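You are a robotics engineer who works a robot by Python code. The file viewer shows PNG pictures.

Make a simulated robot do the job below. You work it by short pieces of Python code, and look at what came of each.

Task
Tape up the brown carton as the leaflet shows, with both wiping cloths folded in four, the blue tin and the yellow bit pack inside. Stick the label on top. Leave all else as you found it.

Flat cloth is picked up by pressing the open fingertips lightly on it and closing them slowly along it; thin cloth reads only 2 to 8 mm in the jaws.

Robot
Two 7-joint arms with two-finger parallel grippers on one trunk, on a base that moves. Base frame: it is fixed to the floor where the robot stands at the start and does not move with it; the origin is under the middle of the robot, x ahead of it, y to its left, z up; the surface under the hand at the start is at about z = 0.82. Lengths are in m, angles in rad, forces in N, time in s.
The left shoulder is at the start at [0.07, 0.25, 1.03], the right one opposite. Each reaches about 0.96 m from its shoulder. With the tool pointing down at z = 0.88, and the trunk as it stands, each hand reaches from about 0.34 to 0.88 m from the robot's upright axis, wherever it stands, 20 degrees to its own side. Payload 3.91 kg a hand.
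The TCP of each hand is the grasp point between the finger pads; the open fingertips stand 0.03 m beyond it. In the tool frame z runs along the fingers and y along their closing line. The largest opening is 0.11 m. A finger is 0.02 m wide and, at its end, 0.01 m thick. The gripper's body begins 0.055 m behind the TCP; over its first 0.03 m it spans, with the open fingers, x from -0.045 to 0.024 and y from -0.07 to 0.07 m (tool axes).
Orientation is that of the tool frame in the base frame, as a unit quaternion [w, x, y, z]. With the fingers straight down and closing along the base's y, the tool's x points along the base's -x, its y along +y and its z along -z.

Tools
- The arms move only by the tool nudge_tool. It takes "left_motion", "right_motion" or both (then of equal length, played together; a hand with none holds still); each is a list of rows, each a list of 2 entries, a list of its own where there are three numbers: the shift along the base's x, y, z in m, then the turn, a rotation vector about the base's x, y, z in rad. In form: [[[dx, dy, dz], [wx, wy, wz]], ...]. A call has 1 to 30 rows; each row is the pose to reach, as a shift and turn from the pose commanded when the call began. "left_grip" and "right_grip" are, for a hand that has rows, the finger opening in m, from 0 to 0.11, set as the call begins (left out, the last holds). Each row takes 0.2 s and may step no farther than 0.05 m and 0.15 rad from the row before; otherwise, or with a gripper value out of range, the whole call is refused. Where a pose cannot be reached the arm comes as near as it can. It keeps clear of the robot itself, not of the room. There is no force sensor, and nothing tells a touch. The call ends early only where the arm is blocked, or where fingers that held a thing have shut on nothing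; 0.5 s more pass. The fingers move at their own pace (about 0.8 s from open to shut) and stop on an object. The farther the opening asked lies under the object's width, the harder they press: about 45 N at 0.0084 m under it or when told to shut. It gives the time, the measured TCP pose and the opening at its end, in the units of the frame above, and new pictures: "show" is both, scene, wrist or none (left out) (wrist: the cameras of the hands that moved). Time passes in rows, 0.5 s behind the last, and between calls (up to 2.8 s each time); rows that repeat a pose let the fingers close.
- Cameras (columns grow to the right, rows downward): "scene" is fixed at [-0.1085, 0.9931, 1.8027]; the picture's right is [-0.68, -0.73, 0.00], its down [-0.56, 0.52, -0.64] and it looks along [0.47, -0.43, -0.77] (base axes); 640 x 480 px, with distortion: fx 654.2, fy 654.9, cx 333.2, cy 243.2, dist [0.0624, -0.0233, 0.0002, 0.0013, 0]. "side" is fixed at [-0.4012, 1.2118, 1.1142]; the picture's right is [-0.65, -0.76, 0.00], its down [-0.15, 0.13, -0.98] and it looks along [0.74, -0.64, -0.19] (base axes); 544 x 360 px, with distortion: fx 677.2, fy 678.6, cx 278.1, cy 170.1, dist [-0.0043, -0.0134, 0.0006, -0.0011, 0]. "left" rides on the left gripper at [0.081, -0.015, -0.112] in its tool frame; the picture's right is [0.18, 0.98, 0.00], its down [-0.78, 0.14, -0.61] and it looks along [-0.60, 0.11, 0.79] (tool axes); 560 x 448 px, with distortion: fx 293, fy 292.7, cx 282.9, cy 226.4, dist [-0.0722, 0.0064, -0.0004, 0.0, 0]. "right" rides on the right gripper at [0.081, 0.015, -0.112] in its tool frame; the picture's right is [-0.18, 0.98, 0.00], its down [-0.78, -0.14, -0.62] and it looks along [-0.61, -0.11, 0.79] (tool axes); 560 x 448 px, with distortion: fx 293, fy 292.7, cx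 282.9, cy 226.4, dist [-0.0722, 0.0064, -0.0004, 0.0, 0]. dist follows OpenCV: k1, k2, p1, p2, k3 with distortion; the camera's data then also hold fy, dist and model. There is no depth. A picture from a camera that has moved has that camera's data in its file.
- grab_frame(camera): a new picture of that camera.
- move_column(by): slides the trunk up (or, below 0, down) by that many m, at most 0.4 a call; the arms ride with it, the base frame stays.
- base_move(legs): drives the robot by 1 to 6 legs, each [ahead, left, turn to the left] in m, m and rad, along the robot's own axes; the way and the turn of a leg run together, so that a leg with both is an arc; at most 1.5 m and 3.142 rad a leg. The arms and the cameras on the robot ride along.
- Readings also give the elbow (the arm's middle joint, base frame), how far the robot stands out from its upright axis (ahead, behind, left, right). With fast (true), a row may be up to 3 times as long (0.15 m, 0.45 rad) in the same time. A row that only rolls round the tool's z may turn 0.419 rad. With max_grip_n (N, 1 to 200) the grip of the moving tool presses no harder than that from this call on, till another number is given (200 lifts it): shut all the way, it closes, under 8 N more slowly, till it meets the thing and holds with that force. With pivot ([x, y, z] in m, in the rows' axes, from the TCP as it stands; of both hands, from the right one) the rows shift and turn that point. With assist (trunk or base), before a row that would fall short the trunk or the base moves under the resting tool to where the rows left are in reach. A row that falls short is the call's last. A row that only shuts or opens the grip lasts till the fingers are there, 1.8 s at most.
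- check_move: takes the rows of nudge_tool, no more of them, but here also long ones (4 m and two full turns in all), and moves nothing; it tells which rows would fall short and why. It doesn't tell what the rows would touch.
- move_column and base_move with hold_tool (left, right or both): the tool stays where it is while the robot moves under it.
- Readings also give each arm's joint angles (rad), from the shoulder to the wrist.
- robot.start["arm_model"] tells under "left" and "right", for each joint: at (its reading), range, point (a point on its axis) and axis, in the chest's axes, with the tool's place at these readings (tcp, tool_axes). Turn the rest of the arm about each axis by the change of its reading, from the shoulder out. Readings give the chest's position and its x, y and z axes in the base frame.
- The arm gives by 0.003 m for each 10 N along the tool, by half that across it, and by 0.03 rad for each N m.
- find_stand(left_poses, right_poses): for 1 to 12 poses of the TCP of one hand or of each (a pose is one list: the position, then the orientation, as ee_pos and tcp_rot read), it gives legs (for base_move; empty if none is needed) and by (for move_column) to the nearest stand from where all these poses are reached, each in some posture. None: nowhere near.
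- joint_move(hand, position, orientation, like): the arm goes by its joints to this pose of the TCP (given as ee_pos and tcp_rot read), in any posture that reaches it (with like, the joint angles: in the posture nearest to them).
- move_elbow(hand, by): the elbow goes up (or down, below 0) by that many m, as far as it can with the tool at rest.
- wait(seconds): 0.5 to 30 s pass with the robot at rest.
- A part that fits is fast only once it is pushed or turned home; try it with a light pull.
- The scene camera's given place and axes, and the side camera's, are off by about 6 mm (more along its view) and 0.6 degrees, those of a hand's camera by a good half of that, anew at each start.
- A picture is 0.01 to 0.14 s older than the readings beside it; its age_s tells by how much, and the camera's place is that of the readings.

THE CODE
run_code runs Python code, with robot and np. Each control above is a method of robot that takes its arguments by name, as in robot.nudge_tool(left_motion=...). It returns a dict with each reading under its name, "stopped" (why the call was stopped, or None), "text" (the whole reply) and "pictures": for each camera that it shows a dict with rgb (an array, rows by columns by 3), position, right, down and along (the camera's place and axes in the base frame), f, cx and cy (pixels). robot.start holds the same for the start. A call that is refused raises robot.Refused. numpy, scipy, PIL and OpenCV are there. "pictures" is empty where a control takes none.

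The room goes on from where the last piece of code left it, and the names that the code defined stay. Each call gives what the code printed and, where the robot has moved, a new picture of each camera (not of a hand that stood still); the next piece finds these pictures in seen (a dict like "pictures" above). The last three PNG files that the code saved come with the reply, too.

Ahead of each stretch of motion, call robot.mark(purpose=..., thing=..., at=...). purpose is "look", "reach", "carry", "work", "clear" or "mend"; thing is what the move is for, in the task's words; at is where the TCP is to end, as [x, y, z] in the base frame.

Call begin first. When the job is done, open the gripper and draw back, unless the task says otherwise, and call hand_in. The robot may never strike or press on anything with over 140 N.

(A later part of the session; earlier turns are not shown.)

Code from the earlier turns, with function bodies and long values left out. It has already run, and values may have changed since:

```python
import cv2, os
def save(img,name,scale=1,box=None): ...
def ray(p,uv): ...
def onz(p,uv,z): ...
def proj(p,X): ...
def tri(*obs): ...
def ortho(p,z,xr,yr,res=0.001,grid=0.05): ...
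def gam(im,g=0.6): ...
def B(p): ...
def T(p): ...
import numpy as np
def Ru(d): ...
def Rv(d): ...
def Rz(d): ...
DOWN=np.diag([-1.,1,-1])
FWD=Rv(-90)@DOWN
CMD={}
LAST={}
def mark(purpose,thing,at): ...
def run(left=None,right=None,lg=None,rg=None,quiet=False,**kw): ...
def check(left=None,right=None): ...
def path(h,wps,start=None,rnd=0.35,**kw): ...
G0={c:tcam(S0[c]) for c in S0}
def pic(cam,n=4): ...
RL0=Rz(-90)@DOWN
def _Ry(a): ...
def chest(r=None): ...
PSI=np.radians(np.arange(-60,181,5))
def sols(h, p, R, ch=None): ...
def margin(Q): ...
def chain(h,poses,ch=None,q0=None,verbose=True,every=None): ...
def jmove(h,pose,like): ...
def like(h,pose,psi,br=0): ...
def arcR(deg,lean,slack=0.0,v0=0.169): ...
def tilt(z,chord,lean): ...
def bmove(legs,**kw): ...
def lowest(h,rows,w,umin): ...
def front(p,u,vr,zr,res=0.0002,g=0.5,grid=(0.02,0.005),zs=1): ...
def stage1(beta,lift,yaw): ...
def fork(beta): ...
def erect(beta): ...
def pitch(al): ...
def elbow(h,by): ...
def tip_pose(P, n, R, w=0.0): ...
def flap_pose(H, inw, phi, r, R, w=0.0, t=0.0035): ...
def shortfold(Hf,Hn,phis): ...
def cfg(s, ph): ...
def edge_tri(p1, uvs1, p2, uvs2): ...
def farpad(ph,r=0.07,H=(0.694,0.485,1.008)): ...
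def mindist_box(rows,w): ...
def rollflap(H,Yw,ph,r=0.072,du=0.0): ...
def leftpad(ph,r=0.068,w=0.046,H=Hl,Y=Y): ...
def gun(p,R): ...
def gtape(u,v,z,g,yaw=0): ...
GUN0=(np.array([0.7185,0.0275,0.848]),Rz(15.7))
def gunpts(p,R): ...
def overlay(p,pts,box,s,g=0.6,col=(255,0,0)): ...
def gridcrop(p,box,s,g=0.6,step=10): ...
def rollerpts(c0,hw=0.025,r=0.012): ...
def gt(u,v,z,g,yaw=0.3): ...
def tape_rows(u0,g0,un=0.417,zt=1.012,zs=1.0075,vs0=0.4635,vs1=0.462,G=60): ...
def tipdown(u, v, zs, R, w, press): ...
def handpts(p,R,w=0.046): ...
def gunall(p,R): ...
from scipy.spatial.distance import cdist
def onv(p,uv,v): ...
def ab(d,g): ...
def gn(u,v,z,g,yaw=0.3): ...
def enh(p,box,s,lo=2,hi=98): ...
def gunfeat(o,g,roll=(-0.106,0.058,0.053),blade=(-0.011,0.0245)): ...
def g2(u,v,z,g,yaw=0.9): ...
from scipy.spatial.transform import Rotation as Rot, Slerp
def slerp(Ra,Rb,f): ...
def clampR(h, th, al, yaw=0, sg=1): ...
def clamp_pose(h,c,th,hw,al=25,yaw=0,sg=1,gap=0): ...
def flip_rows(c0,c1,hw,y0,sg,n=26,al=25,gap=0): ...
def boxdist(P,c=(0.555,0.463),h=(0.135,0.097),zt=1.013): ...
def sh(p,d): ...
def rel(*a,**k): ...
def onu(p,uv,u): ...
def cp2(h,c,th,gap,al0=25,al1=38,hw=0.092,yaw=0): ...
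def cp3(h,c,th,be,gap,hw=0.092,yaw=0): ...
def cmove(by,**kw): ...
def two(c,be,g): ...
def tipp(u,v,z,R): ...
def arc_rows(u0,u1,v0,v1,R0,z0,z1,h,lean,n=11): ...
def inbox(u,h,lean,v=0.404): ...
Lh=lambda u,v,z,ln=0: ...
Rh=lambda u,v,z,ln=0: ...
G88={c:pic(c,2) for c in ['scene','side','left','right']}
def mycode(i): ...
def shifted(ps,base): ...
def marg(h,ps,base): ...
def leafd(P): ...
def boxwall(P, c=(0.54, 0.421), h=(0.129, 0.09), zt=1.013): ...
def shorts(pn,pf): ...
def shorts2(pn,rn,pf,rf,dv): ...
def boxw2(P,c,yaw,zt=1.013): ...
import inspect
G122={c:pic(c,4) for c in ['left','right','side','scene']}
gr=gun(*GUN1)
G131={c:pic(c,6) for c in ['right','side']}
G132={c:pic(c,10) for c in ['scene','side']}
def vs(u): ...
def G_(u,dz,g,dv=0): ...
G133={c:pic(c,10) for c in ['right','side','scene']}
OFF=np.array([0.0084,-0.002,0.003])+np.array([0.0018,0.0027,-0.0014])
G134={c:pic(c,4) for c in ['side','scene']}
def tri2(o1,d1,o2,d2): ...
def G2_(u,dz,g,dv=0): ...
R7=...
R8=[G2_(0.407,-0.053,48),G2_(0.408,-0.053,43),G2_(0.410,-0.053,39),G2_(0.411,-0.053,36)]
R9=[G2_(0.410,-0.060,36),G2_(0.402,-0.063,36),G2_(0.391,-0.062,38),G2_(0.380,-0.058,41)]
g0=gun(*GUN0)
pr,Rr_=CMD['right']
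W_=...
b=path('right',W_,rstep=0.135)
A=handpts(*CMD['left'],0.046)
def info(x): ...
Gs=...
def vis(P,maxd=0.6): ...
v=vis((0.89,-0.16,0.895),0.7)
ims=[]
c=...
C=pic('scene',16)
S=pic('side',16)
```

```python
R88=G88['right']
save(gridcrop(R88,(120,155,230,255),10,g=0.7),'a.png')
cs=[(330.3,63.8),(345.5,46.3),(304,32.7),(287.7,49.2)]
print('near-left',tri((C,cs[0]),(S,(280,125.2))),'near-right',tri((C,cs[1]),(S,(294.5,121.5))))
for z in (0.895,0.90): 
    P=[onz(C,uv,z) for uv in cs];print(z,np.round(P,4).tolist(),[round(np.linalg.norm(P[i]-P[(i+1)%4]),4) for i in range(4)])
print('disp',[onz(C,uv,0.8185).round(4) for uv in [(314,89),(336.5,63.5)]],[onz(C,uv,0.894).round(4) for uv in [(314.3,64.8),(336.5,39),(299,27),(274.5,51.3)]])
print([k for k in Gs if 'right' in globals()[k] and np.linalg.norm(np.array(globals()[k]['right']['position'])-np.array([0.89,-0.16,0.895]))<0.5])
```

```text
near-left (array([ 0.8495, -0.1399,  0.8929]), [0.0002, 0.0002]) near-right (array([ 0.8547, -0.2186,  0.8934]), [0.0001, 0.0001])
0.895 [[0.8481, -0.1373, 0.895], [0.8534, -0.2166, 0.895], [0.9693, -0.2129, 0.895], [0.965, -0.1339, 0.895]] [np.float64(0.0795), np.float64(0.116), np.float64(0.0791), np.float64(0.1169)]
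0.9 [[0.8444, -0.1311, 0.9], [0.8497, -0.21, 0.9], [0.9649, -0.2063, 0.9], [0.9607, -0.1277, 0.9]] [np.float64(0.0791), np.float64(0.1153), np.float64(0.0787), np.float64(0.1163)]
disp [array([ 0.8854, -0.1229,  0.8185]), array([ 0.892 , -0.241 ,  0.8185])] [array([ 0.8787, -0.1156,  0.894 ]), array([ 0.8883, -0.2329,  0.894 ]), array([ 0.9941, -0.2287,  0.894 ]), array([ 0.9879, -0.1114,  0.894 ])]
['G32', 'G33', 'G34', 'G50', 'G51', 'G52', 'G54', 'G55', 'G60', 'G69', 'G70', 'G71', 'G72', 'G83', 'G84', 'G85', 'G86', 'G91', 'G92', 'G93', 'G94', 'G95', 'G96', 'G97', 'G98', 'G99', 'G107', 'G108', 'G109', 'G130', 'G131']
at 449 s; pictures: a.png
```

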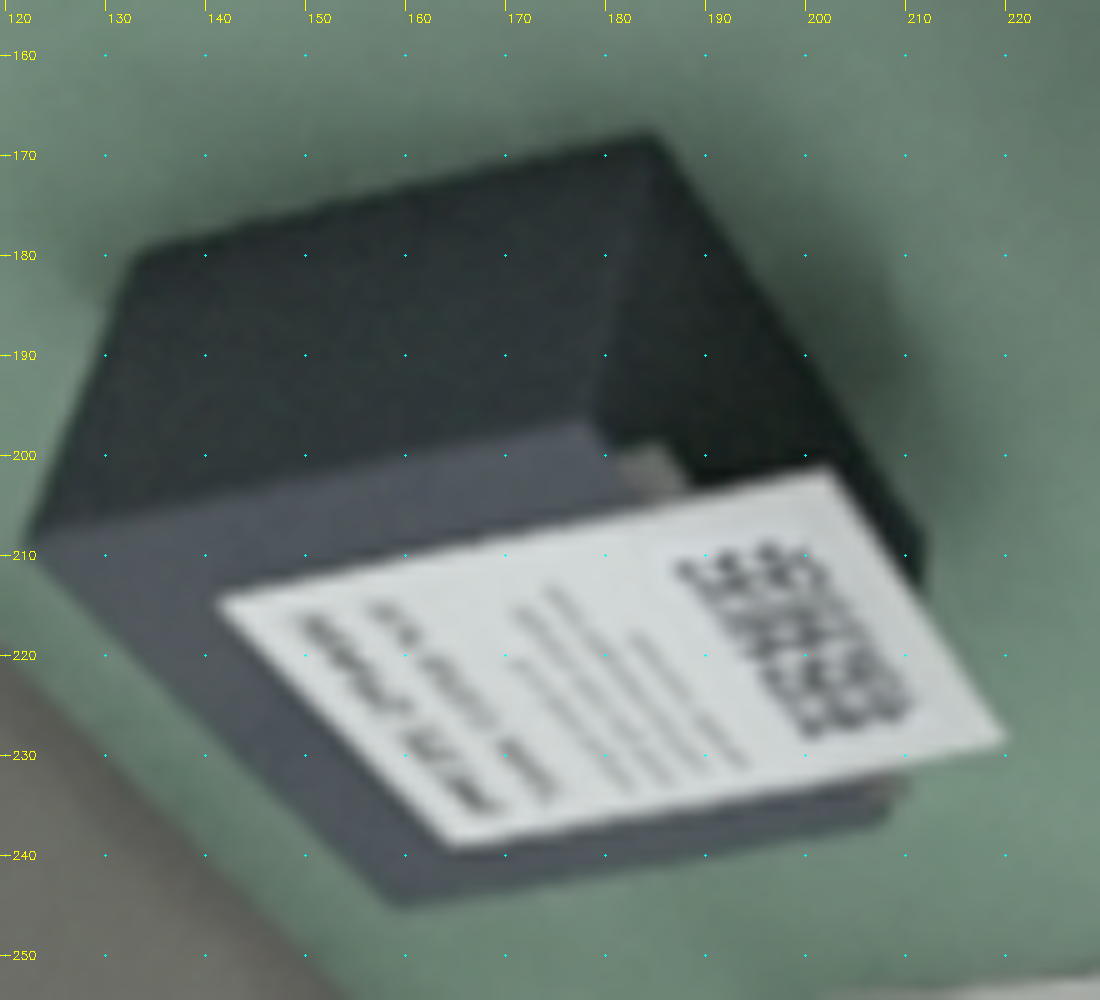

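```python
rs=[(220.5,228.3),(202.3,201),(141,214.5),(164.7,239.5)]
P=[tri((C,a),(R88,b)) for a,b in zip(cs,rs)];print(P)
print('disp',tri((C,(336.5,39)),(R88,(177.7,196.5))),tri((C,(314.3,64.8)),(R88,(207.5,236.7))),tri((C,(299,27)),(R88,(122,208.5))),tri((C,(274.5,51.3)),(R88,(159,245.5))))
print('lip',tri((C,(318.3,64)),(R88,(210.3,234))),onz(R88,(185.5,198.7),0.891))
# leaflet, top view
best=vis((0.80,0.16,0.86),0.6);print(best[:6])
def leafview(p,vr=(0.06,0.49),s=(0,0.31),res=0.0004):
    a=np.array([0.78,0,0.8195]);e=np.array([0.145,0,0.2705]);e/=np.linalg.norm(e)
    vv=np.arange(vr[1],vr[0],-res);ss=np.arange(s[1],s[0],-res)
    Pp=a+ss[:,None,None]*e+vv[None,:,None]*np.array([0,1,0])
    uv=proj(p,Pp.reshape(-1,3)).reshape(len(ss),len(vv),2).astype(np.float32)
    return cv2.remap(gam(p['rgb'],0.8),uv[...,0],uv[...,1],cv2.INTER_CUBIC)
save(leafview(C),'a.png')
if best: save(leafview(globals()[best[0][1]][best[0][2]]),'b.png')
```

```text
[(array([ 0.8512, -0.1435,  0.8896]), [0.0008, 0.0008]), (array([ 0.8551, -0.2214,  0.8908]), [0.0011, 0.0011]), (array([ 0.9697, -0.2147,  0.8929]), [0.0011, 0.0011]), (array([ 0.9663, -0.1367,  0.8921]), [0.001, 0.001])]
disp (array([ 0.8906, -0.2386,  0.8892]), [0.0011, 0.0011]) (array([ 0.8838, -0.123 ,  0.8881]), [0.0004, 0.0004]) (array([ 0.9959, -0.2329,  0.8898]), [0.0014, 0.0014]) (array([ 0.9905, -0.1162,  0.8892]), [0.0013, 0.0013])
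lip (array([ 0.8762, -0.1297,  0.8884]), [0.0004, 0.0004]) [ 0.8781 -0.2334  0.891 ]
[(0.426, 'G114', 'left', [34.0, 183.0]), (0.458, 'G111', 'right', [218.0, 229.0]), (0.473, 'G19', 'left', [340.0, 231.0]), (0.484, 'G123', 'right', [51.0, 18.0]), (0.489, 'G18', 'left', [338.0, 228.0]), (0.512, 'G114', 'right', [43.0, 79.0])]
at 449 s; pictures: a.png, b.png
```

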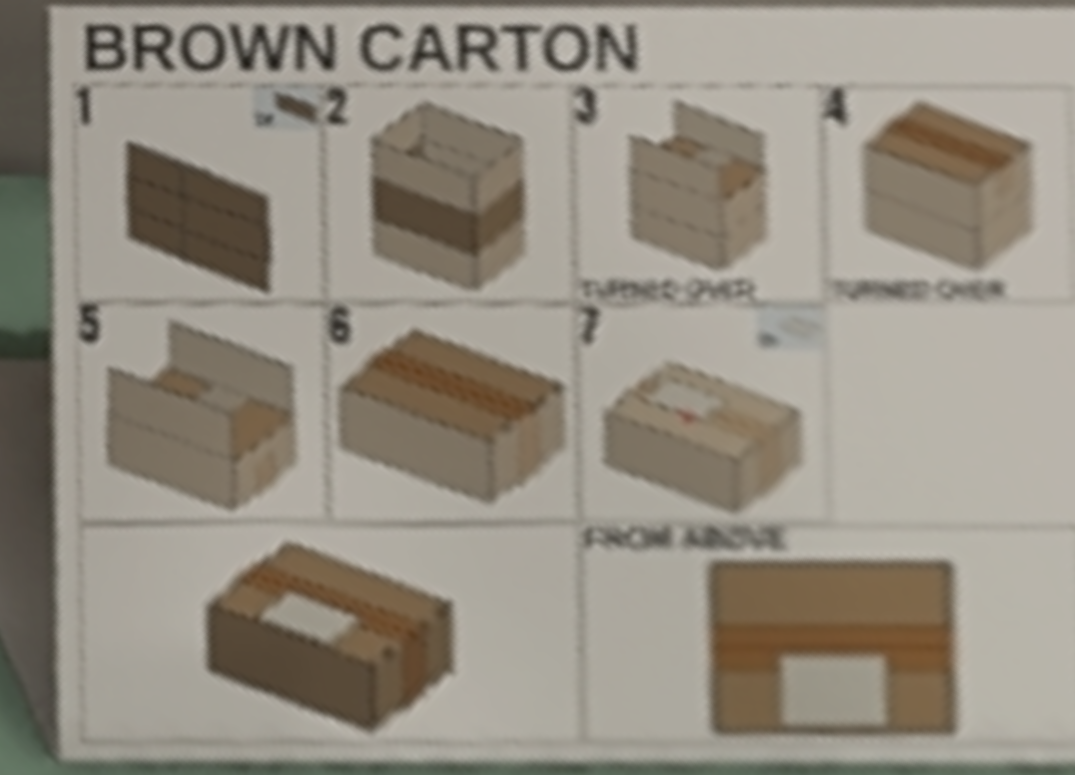

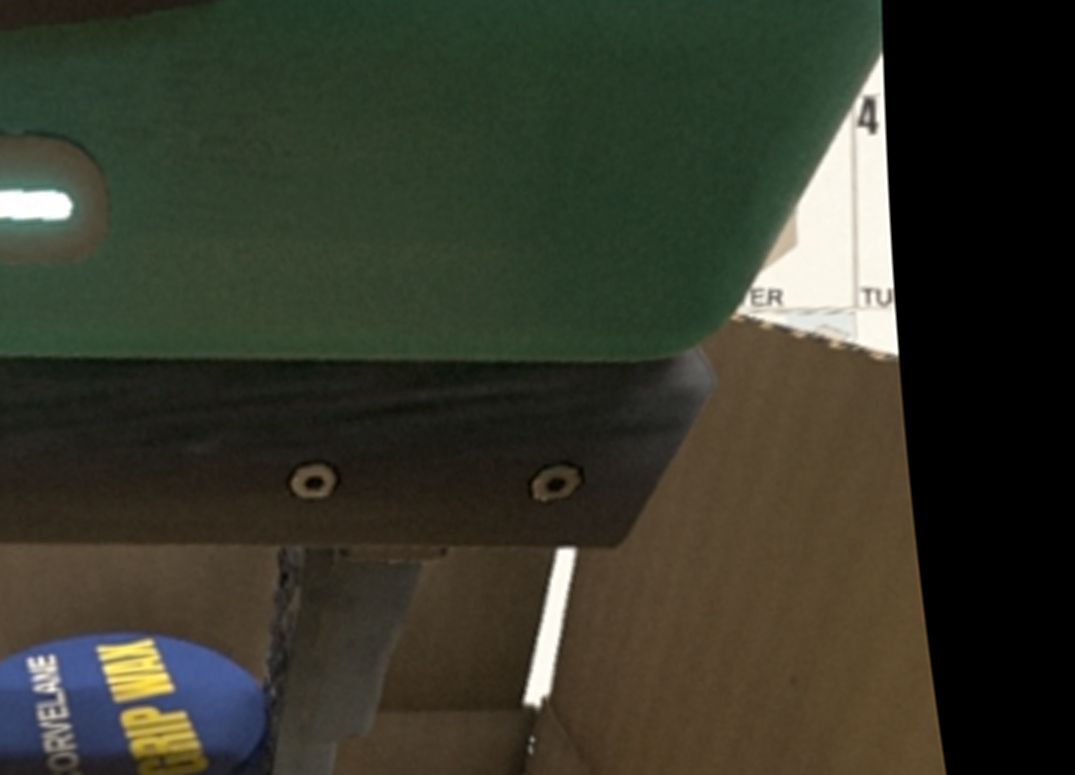

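```python
p=G131['right'];tp,tR=gr
def toolpt(p,uv,ax,val,pose):
    o,d=ray(p,uv);o=pose[1].T@(o-pose[0]);d=pose[1].T@d;return (o+d*(val-o[ax])/d[ax]).round(4)
pz=(np.array([0.5049,0.0049,0.8563]),gr[1])
for uv in [(96,298),(66,355),(459,255),(495,315),(70,362),(490,322),(15,446),(555,440)]: print(uv,toolpt(p,uv,0,0.024,pz))
# hand poses with fingers forward and jaws closing vertically
RLa=Ru(-90)@FWD;RLb=Ru(90)@FWD
print(RLa[:,0],RLa[:,1],RLb[:,0])
import itertools
def q4(R): 
    x=Rot.from_matrix(B(R) if callable(B) else B@R).as_quat();return [x[3],x[0],x[1],x[2]]
print(type(B),type(T))
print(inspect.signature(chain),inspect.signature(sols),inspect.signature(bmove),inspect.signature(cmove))
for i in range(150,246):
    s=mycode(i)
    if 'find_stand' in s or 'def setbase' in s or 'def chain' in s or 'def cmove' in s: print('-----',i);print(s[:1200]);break
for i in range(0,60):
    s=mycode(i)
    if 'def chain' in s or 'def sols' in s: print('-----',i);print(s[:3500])
```

```text
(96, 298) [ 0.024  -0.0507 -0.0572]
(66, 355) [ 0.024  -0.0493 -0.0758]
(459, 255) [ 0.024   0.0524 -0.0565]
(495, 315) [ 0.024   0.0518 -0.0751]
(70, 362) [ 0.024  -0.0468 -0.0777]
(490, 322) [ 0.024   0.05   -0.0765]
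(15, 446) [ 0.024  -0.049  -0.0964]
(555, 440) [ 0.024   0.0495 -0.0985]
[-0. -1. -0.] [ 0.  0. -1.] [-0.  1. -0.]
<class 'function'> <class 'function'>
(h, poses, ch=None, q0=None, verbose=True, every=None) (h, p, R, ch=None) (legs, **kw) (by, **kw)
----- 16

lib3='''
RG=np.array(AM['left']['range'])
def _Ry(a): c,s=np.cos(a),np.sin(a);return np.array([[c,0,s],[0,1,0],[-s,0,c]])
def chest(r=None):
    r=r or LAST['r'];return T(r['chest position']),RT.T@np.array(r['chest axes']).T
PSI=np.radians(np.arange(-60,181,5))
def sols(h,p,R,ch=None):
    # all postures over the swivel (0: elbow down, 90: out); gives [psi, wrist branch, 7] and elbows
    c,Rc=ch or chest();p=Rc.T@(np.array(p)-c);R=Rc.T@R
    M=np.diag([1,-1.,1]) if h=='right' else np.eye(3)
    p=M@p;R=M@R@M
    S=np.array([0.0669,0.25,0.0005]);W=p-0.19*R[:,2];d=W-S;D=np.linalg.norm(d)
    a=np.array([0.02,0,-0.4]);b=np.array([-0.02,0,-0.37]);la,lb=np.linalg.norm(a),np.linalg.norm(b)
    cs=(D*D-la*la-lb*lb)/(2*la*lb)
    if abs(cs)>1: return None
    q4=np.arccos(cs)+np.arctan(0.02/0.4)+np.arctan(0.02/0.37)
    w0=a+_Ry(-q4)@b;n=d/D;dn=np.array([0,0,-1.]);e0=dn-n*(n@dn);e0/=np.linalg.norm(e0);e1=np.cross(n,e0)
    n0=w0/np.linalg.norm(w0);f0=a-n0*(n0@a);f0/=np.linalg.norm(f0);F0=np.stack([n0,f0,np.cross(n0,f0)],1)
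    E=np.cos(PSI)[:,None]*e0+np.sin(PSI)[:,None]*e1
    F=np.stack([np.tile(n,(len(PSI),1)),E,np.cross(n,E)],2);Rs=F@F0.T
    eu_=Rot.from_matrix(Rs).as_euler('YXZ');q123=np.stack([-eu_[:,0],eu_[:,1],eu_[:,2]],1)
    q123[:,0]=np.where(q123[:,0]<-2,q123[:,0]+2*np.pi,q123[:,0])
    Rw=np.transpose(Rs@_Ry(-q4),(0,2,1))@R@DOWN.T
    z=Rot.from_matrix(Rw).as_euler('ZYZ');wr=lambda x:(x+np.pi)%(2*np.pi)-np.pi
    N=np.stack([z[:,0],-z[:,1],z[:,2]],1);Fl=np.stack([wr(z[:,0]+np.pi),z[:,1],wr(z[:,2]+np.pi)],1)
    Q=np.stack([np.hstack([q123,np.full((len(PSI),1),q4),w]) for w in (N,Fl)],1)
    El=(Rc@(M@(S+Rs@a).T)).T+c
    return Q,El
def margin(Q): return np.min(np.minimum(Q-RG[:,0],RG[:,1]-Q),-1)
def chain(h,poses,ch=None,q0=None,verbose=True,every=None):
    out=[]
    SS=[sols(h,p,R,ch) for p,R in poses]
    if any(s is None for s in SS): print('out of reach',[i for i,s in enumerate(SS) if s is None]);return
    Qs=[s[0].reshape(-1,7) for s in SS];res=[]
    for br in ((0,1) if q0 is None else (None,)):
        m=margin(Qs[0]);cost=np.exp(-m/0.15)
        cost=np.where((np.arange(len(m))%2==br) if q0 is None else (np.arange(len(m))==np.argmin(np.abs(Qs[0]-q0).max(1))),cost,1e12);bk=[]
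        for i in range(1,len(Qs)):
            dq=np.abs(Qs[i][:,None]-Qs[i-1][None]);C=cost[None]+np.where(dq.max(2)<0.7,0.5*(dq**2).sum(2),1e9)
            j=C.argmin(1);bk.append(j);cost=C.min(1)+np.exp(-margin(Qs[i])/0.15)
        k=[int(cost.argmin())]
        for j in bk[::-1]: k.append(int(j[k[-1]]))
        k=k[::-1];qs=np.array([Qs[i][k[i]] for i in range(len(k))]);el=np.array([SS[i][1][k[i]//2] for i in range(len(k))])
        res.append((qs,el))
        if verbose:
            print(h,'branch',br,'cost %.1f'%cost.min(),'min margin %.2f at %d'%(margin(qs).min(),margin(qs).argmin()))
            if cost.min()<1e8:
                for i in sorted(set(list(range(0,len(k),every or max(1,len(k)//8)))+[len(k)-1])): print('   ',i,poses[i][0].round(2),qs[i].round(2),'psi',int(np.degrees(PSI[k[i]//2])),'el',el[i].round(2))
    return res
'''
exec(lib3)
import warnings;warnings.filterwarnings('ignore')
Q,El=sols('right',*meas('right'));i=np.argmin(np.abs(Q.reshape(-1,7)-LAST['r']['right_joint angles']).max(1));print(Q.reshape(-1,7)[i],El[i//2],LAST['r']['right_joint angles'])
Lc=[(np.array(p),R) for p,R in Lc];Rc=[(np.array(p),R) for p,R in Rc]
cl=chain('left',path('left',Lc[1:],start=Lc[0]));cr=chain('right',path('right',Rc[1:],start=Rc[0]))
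at 449 s; pictures: none, as the robot has not moved
```

```python
c_,Rc_=chest();print(c_)
def bestm(h,p,R,ch,zmin=0.95):
    s=sols(h,np.array(p),R,ch)
    if s is None: return -9,None
    Q,El=s;out=[]
    for br in (0,1):
        m=margin(Q[:,br]);m=np.where((El[:,2]>zmin)&(PSI>0.2)&(PSI<2.2),m,-9);out.append(round(float(m.max()),2))
    return out,round(float(Q[0,0,3]),2)
for nm,RH in (('cam right',RLa),('cam left',RLb)):
    print(nm)
    for du,v,z in [(0,0.41,1.34),(0.04,0.41,1.2),(0,0.3,1.34),(0,0.3,1.25),(0,0.2,1.34),(0,0.2,1.28),(0.03,0.2,1.34),(0.03,0.15,1.34),(0.03,0.25,1.3)]:
        ch=(np.array([c_[0]+du,v,z]),Rc_)
        print((du,v,z),bestm('right',(0.838,-0.181,0.891),Rz(3.3)@RH,ch),bestm('right',(0.76,-0.185,0.891),Rz(3.3)@RH,ch),bestm('right',(0.475,0.392,0.937),Rv(6)@RH,ch),bestm('right',(0.44,0.392,0.94),Rv(6)@RH,ch),'L',bestm('left',(0.59,0.392,0.955),DOWN,ch),bestm('left',(0.59,0.392,0.955),RL0,ch))
```

```text
[0.0154 0.4094 1.3421]
cam right
(0, 0.41, 1.34) (-9, None) ([0.47, 0.47], 0.5) ([0.66, 0.2], 1.85) ([0.61, 0.16], 1.91) L ([0.65, 0.65], 1.46) ([0.65, 0.3], 1.46)
(0.04, 0.41, 1.2) ([0.88, 0.88], 0.92) ([1.15, 1.19], 1.22) ([0.06, -0.04], 2.23) ([-0.06, -0.11], 2.27) L ([0.68, 0.68], 1.71) ([0.68, 0.11], 1.71)
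(0, 0.3, 1.34) ([0.3, 0.3], 0.34) ([0.86, 0.86], 0.9) ([0.5, 0.16], 1.64) ([0.51, 0.12], 1.69) L ([0.73, 0.73], 1.62) ([0.73, 0.37], 1.62)
(0, 0.3, 1.25) ([0.82, 0.82], 0.86) ([1.17, 1.17], 1.2) ([0.24, 0.07], 1.84) ([0.14, 0.01], 1.9) L ([0.69, 0.69], 1.71) ([0.69, 0.29], 1.71)
(0, 0.2, 1.34) ([0.63, 0.63], 0.67) ([1.04, 0.99], 1.07) ([0.25, 0.18], 1.37) ([0.26, 0.14], 1.42) L ([0.73, 0.73], 1.69) ([0.73, 0.47], 1.69)
(0, 0.2, 1.28) ([0.9, 0.9], 0.93) ([1.2, 0.84], 1.26) ([0.25, 0.13], 1.51) ([0.25, 0.07], 1.57) L ([0.73, 0.73], 1.76) ([0.73, 0.42], 1.76)
(0.03, 0.2, 1.34) ([0.82, 0.82], 0.85) ([1.15, 0.97], 1.18) ([0.26, 0.15], 1.41) ([0.26, 0.1], 1.46) L ([0.73, 0.73], 1.79) ([0.73, 0.42], 1.79)
(0.03, 0.15, 1.34) ([0.87, 0.87], 0.91) ([1.11, 0.82], 1.23) ([0.12, 0.07], 1.24) ([0.13, 0.07], 1.29) L ([0.72, 0.72], 1.8) ([0.72, 0.49], 1.8)
(0.03, 0.25, 1.3) ([0.9, 0.9], 0.94) ([1.21, 1.03], 1.25) ([0.35, 0.08], 1.65) ([0.26, 0.02], 1.7) L ([0.7, 0.7], 1.81) ([0.7, 0.33], 1.81)
cam left
(0, 0.41, 1.34) (-9, None) ([0.47, 0.47], 0.5) ([0.2, 0.66], 1.85) ([0.16, 0.61], 1.91) L ([0.65, 0.65], 1.46) ([0.65, 0.3], 1.46)
(0.04, 0.41, 1.2) ([0.88, 0.88], 0.92) ([1.15, 1.19], 1.22) ([-0.04, 0.06], 2.23) ([-0.11, -0.06], 2.27) L ([0.68, 0.68], 1.71) ([0.68, 0.11], 1.71)
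(0, 0.3, 1.34) ([0.3, 0.3], 0.34) ([0.86, 0.86], 0.9) ([0.16, 0.5], 1.64) ([0.12, 0.51], 1.69) L ([0.73, 0.73], 1.62) ([0.73, 0.37], 1.62)
(0, 0.3, 1.25) ([0.82, 0.82], 0.86) ([1.08, 1.17], 1.2) ([0.07, 0.24], 1.84) ([0.01, 0.14], 1.9) L ([0.69, 0.69], 1.71) ([0.69, 0.29], 1.71)
(0, 0.2, 1.34) ([0.63, 0.63], 0.67) ([0.99, 1.04], 1.07) ([0.18, 0.25], 1.37) ([0.14, 0.26], 1.42) L ([0.73, 0.73], 1.69) ([0.73, 0.47], 1.69)
(0, 0.2, 1.28) ([0.9, 0.9], 0.93) ([0.85, 1.12], 1.26) ([0.13, 0.25], 1.51) ([0.07, 0.25], 1.57) L ([0.73, 0.73], 1.76) ([0.73, 0.42], 1.76)
(0.03, 0.2, 1.34) ([0.82, 0.82], 0.85) ([0.93, 1.14], 1.18) ([0.15, 0.26], 1.41) ([0.1, 0.26], 1.46) L ([0.73, 0.73], 1.79) ([0.73, 0.42], 1.79)
(0.03, 0.15, 1.34) ([0.87, 0.87], 0.91) ([0.82, 1.09], 1.23) ([0.07, 0.12], 1.24) ([0.07, 0.13], 1.29) L ([0.72, 0.72], 1.8) ([0.72, 0.49], 1.8)
(0.03, 0.25, 1.3) ([0.9, 0.9], 0.94) ([0.97, 1.21], 1.25) ([0.08, 0.35], 1.65) ([0.02, 0.26], 1.7) L ([0.7, 0.7], 1.81) ([0.7, 0.33], 1.81)
at 449 s; pictures: none, as the robot has not moved
```

```python
RLp=Rz(-90)@RL0;print(RLp[:,0])
pl0,Rl0=CMD['left'];pr,Rr_=CMD['right']
wl=[(pl0+np.array([0,0.008,0.032]),Rl0),(np.array([0.58,0.52,1.0]),slerp(Rl0,RLp,0.45)),(np.array([0.665,0.505,1.005]),RLp)]
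a=path('left',wl,rstep=0.12);print(len(a))
W_=[(pr+np.array([-0.005,-0.025,0.05]),Rr_),((0.285,0.33,1.14),slerp(Rr_,g0[1],0.06)),((0.40,0.16,1.105),slerp(Rr_,g0[1],0.46)),((0.485,0.04,1.0),slerp(Rr_,g0[1],0.85)),(g0[0]+[0,0,0.06],g0[1]),(g0[0]+[0,0,0.018],g0[1])]
b=path('right',W_,rstep=0.135);print(len(b))
a=a+[a[-1]]*(len(b)-len(a))
for x,y in list(zip(a,b))[:9]:
    A=handpts(*x,0.046);print(info(y),round(float(np.min(leafd(A))),3))
print(check(a,b)['text'][:50])
chain('left',a,q0=np.array(LAST['r']['left_joint angles']),every=5);chain('right',b,q0=np.array(LAST['r']['right_joint angles']),every=6);
```

```text
[1. 0. 0.]
16
19
([0.266, 0.421, 1.068], 0.054, 0.016, 0.39, 0.878, 0.197) 0.26
([0.265, 0.399, 1.101], 0.078, 0.02, 0.397, 0.911, 0.197) 0.26
([0.275, 0.366, 1.121], 0.114, 0.015, 0.391, 0.932, 0.208) 0.252
([0.287, 0.331, 1.135], 0.152, 0.024, 0.381, 0.948, 0.223) 0.245
([0.305, 0.3, 1.134], 0.177, 0.039, 0.358, 0.953, 0.238) 0.238
([0.326, 0.269, 1.128], 0.191, 0.073, 0.331, 0.954, 0.255) 0.231
([0.347, 0.239, 1.121], 0.198, 0.107, 0.305, 0.957, 0.272) 0.224
([0.367, 0.208, 1.115], 0.205, 0.137, 0.28, 0.961, 0.29) 0.217
([0.387, 0.179, 1.106], 0.215, 0.166, 0.256, 0.964, 0.308) 0.208
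every row is in reach
every row is in reach
left branch None cost 0.3 min margin 0.60 at 0
    0 [0.52 0.52 0.97] [ 1.3   0.76 -1.77  1.92  1.38 -0.95 -0.39] psi 95 el [0.39 0.91 1.26]
    5 [0.56 0.52 0.99] [ 1.38  0.67 -1.75  1.76  1.53 -1.13 -1.01] psi 95 el [0.41 0.88 1.28]
    10 [0.62 0.51 1.  ] [ 1.41  0.54 -1.73  1.56  1.54 -1.27 -1.61] psi 95 el [0.44 0.84 1.28]
    15 [0.66 0.5  1.  ] [ 1.48  0.42 -1.82  1.4   1.53 -1.28 -2.12] psi 100 el [0.46 0.8  1.3 ]
    18 [0.66 0.5  1.  ] [ 1.48  0.42 -1.82  1.4   1.53 -1.28 -2.12] psi 100 el [0.46 0.8  1.3 ]
right branch None cost 1.8 min margin 0.22 at 3
    0 [0.27 0.42 1.07] [-0.1   0.51 -0.71  2.14  2.1  -0.96  0.81] psi 29 el [ 0.05 -0.02  0.99]
    6 [0.35 0.24 1.12] [ 0.43  1.06 -0.78  2.12  2.41 -1.23  0.81] psi 75 el [ 0.17 -0.19  1.16]
    12 [0.45 0.08 1.04] [ 1.53  1.08 -1.94  1.76  2.15 -1.42  0.41] psi 105 el [ 0.28 -0.19  1.33]
    18 [ 0.51 -0.    0.87] [ 1.19  0.94 -1.79  1.51  1.47 -1.37  0.32] psi 105 el [ 0.3  -0.16  1.24]
at 449 s; pictures: scene, side
```

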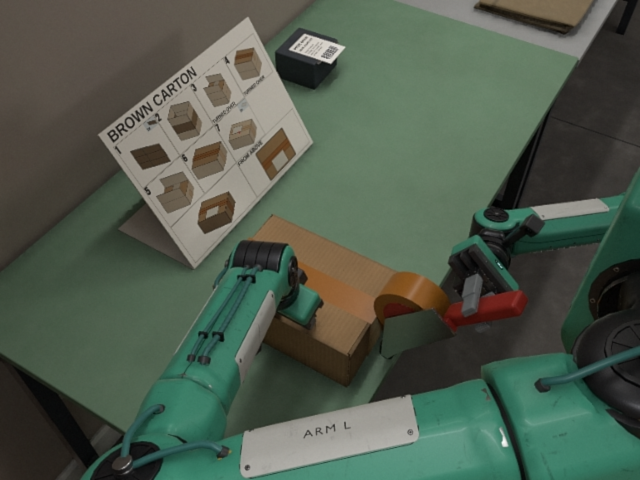

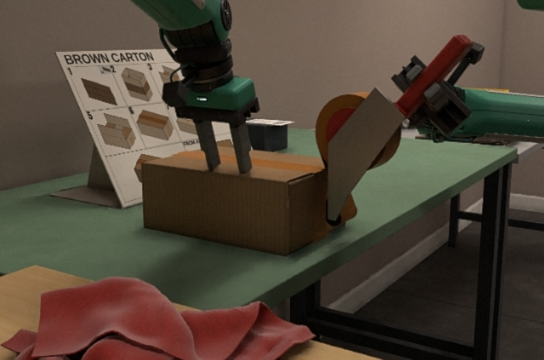

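```python
mark('carry','tape gun: back to its place',b[-1][0])
run(a[:16],b)
G141={c:pic(c,8) for c in ['side','scene','left','right']}
save(gam(G141['left']['rgb'],0.55),'a.png',2)
save(np.hstack([gam(ortho(G0['scene'],0.865,(0.38,0.78),(-0.12,0.16),0.0006),0.7),gam(ortho(G141['scene'],0.883,(0.38,0.78),(-0.12,0.16),0.0006),0.7)]),'b.png')
save(gam(onu.__class__ and front(G141['left'],0.675,(0.32,0.56),(0.80,0.95),res=0.0003,grid=(0.02,0.01)),1.0),'c.png')
```

```text
t 453.7 stopped: None base [0.0103 0.4106] -1.35 chest z 1.3418
  left [0.6638 0.5061 1.005 ] err [-1.2  1.1 -0. ] rot [-0.3 -0.4 -0.4] w 0.0456 q [ 1.51  0.44 -1.85  1.44  1.54 -1.25 -2.11] elb [0.46 0.8  1.31]
  right [ 0.5059 -0.0024  0.874 ] err [-1.   0.5 -0.5] rot [-0.4  0.2  0.4] w 0.0219 q [ 0.75  0.92 -1.14  1.54  1.18 -1.65  0.26] elb [ 0.25 -0.15  1.16]
at 454 s; pictures: scene, right, left, side, a.png, b.png, c.png
```

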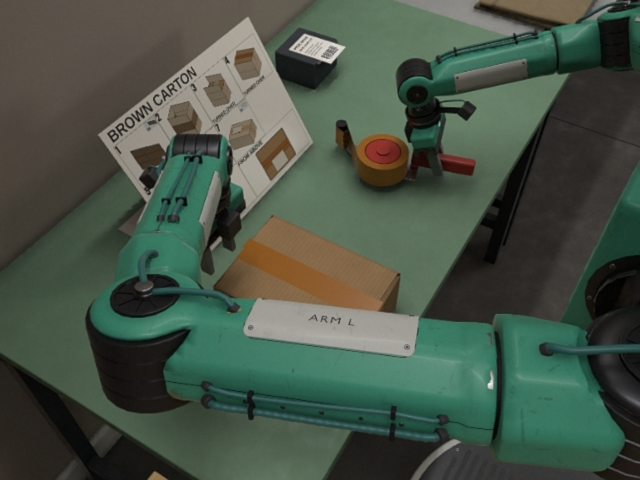

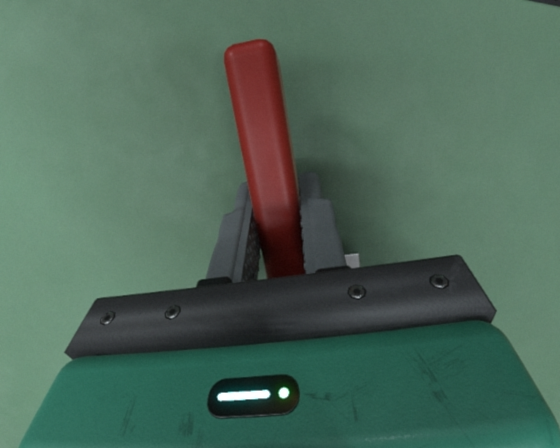

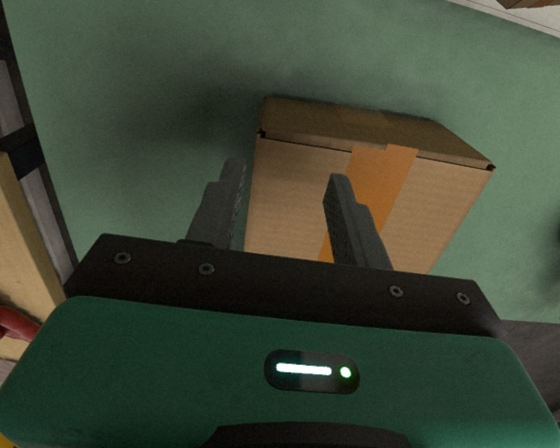

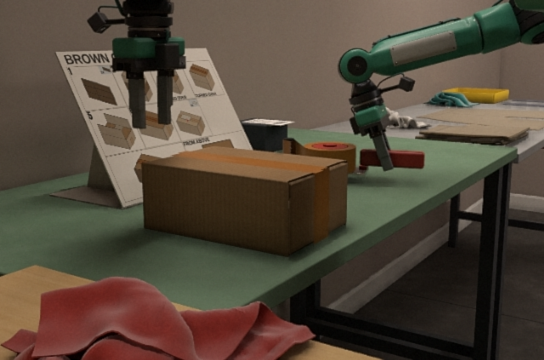

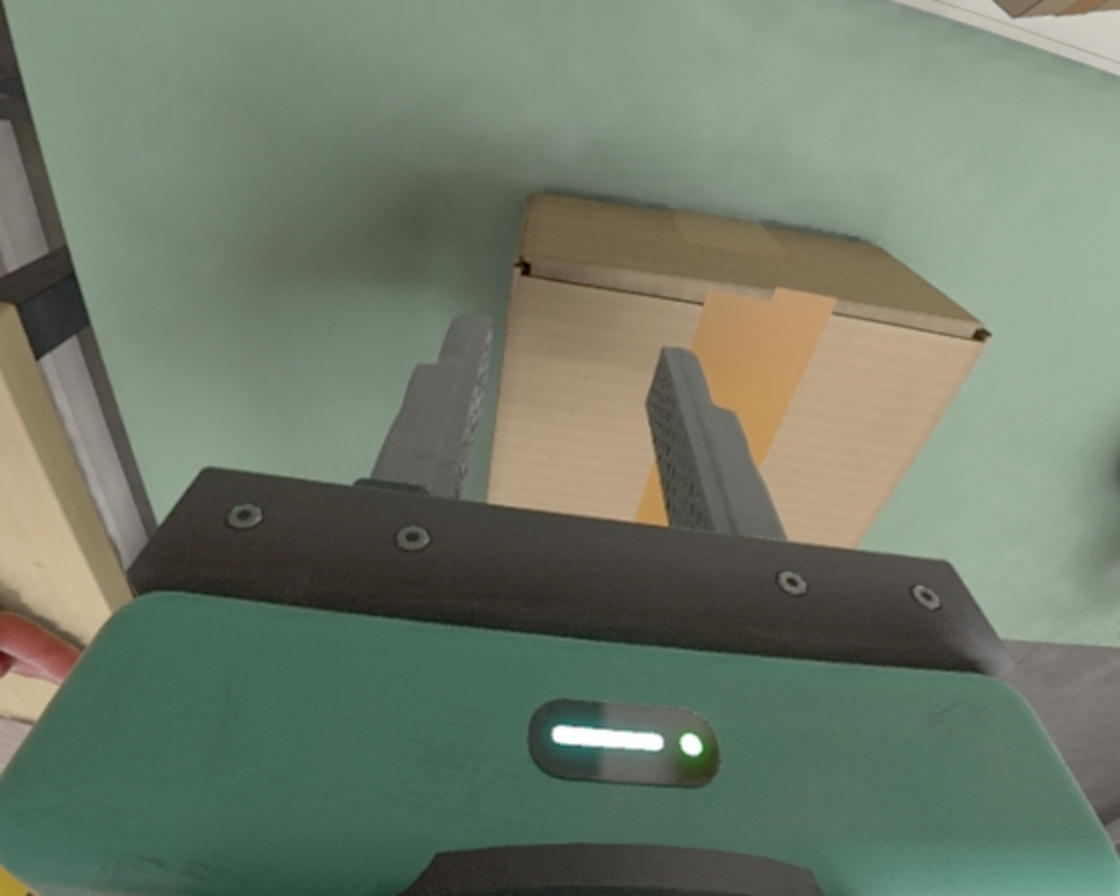

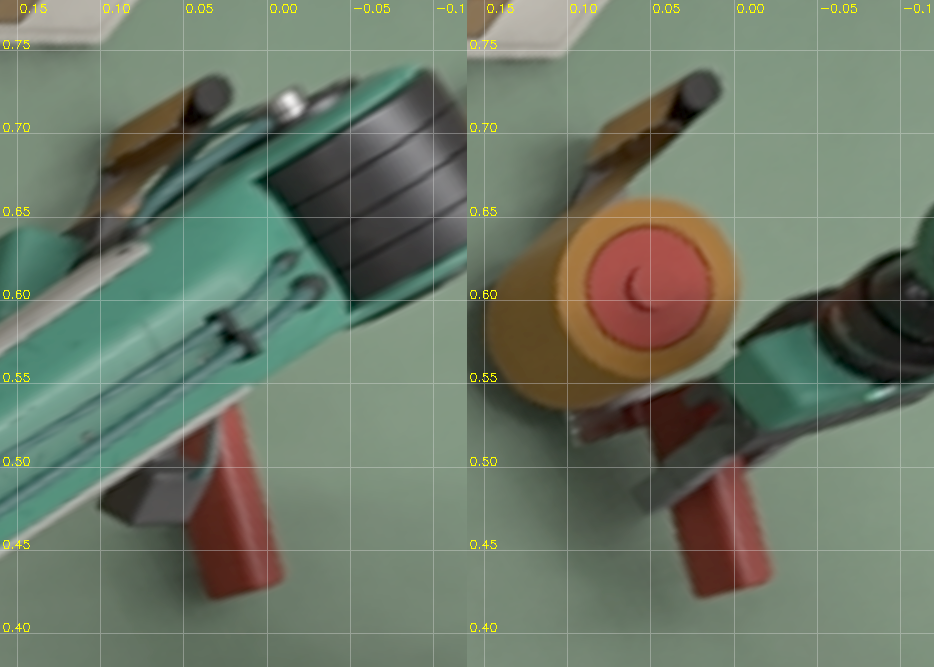

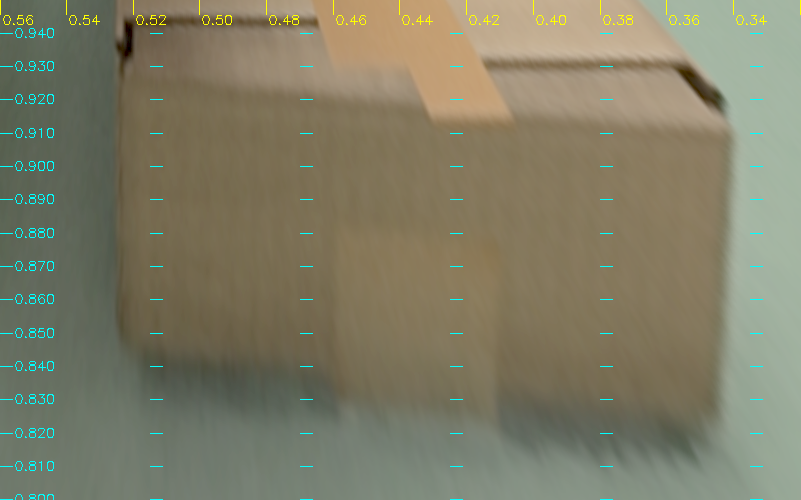

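```python
save(np.hstack([gridcrop(G133['side'],(100,5,190,145),6,g=0.6),gridcrop(G134['side'],(105,60,195,200),6,g=0.6)]),'a.png')
save(np.hstack([gridcrop(G133['scene'],(160,125,250,245),7,g=0.6),gridcrop(G134['scene'],(170,165,260,285),7,g=0.6)]),'b.png')
L=G141['left']
save(gridcrop(L,(250,85,500,185),6,g=0.5),'c.png')
print('far wall top (left frame)',[onz(L,uv,0.917).round(4) for uv in [(266,128.5),(490,163)]],'bottom',[onz(L,uv,0.819).round(4) for uv in [(265,96.5),(437,120.5)]])
```

```text
far wall top (left frame) [array([0.6712, 0.5197, 0.917 ]), array([0.6757, 0.3456, 0.917 ])] bottom [array([0.6673, 0.5239, 0.819 ]), array([0.6758, 0.3455, 0.819 ])]
at 454 s; pictures: a.png, b.png, c.png
```

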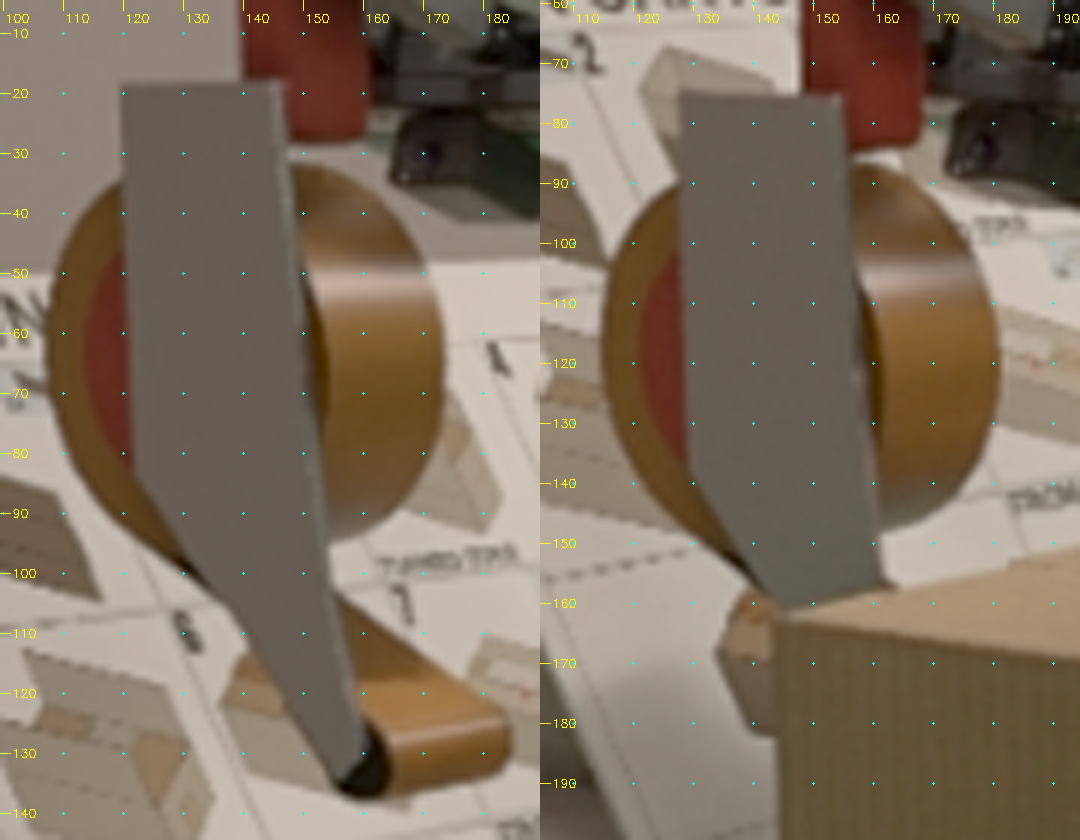

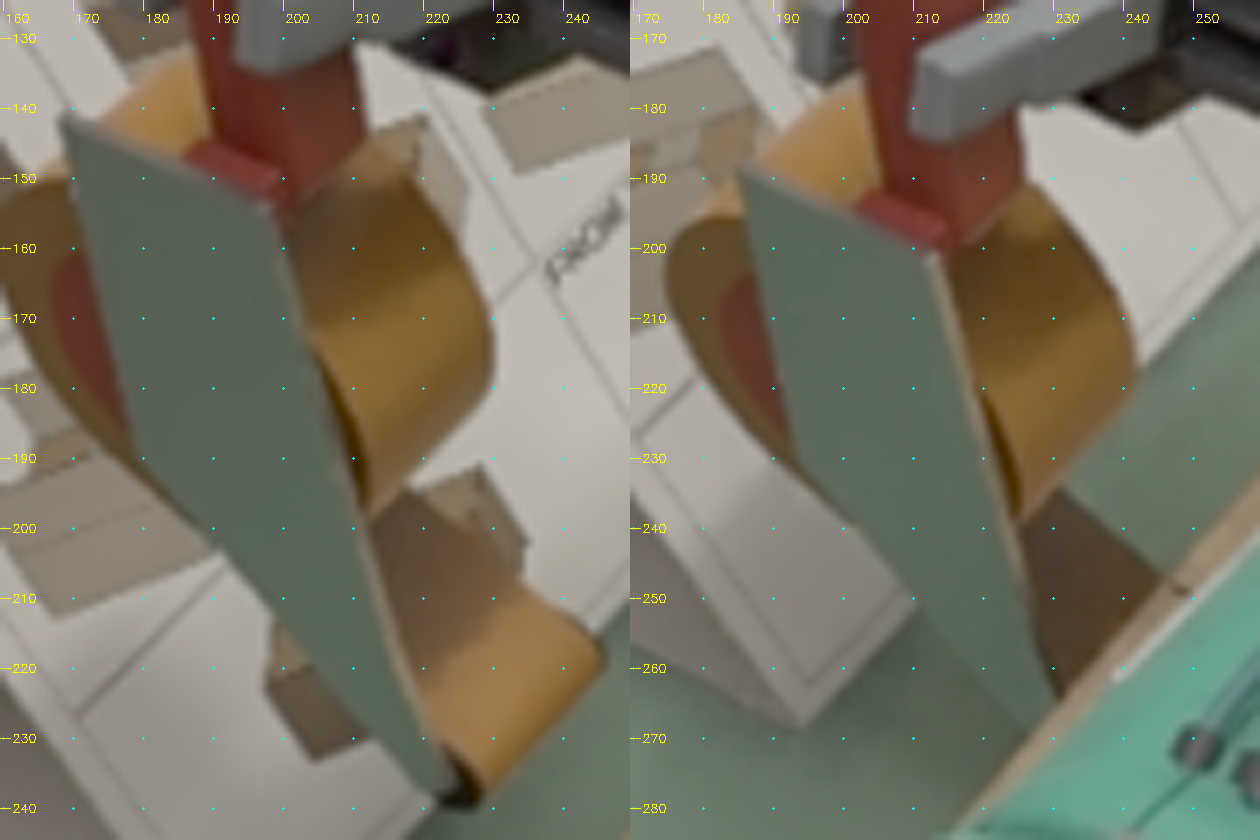

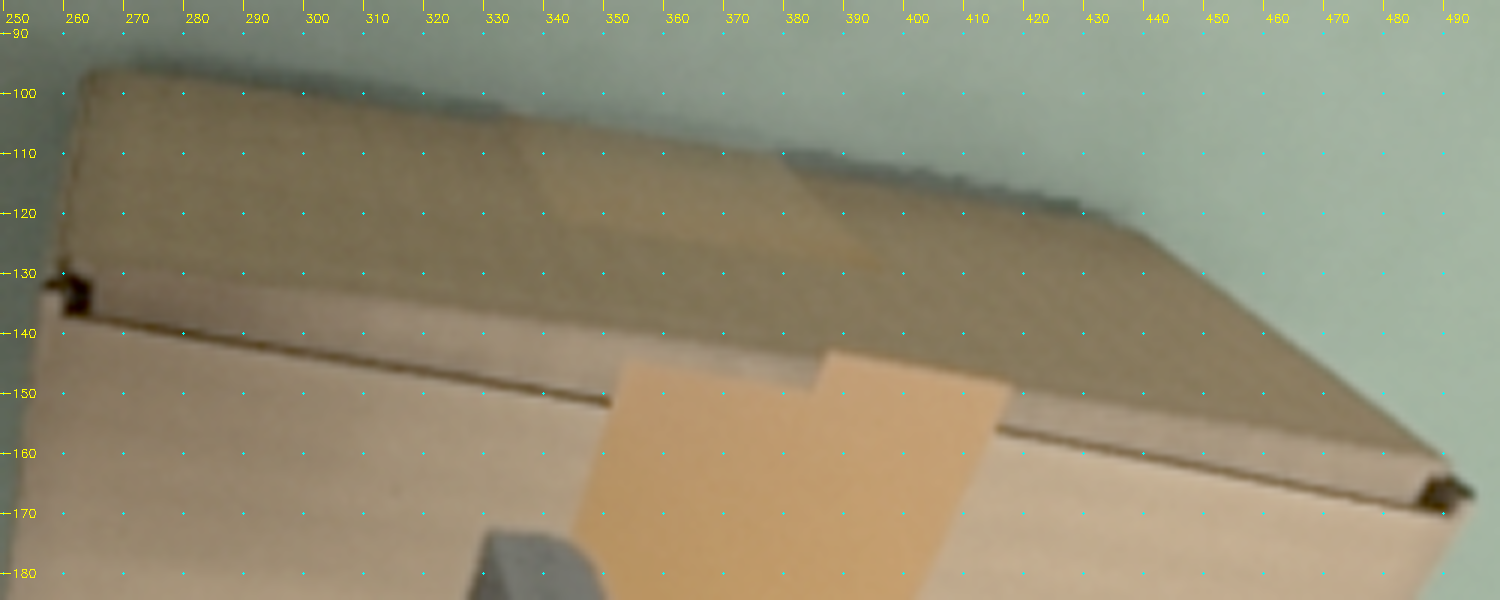

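```python
A3=[tri((G133['side'],s),(G133['scene'],c)) for s,c in [((119.7,18.4),(168.2,141.8)),((144.7,17.8),(196.5,154.8)),((121.5,83),(178.5,187.5))]]
A4=[tri((G134['side'],s),(G134['scene'],c)) for s,c in [((127.7,74.5),(185.2,189)),((153,75.5),(211.7,201.7)),((129.3,137.5),(193.3,230.5))]]
for a_,b_ in zip(A3,A4): print(a_[0].round(4),b_[0].round(4),(b_[0]-a_[0]).round(4))
print('roller G133 0.702 0.4318 0.9611; cmd shift',np.array(G_(0.6835,-0.052,0)[0])-np.array([0.7393,0.4244,1.1747]))
save(np.hstack([gridcrop(G['side'],(130,140,200,240),8,g=0.55) for G in (G132,G134,G141)]),'a.png')
```

```text
[0.7736 0.4624 1.1388] [0.7574 0.4659 1.0496] [-0.0161  0.0035 -0.0892]
[0.719  0.4628 1.139 ] [0.7035 0.4657 1.0496] [-0.0155  0.003  -0.0894]
[0.7803 0.4585 1.0346] [0.7611 0.4657 0.946 ] [-0.0192  0.0072 -0.0886]
roller G133 0.702 0.4318 0.9611; cmd shift [-0.0177  0.0029 -0.0894]
at 454 s; pictures: a.png
```

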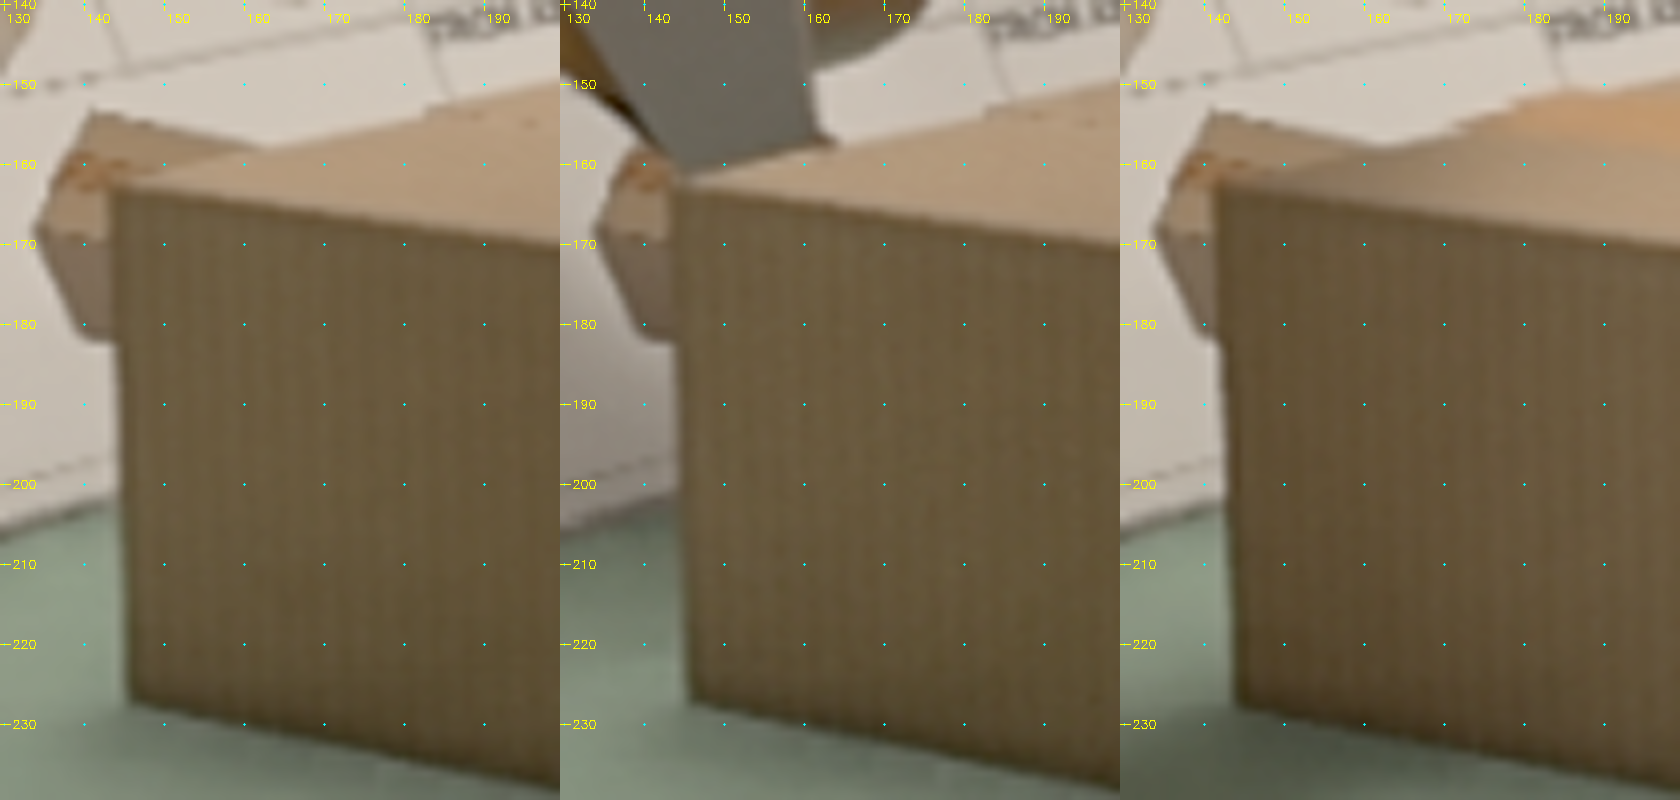

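```python
S,C=G141['side'],G141['scene']
save(gridcrop(C,(205,200,415,325),6,g=0.6),'a.png')
save(np.hstack([gam(ortho(C,0.924,(0.38,0.72),(0.32,0.56),0.0004),0.7),gam(ortho(G132['scene'],0.924,(0.38,0.72),(0.32,0.56),0.0004),0.7)]),'b.png')
save(gridcrop(S,(130,135,360,265),6,g=0.55),'c.png')
```

```text
at 454 s; pictures: a.png, b.png, c.png
```

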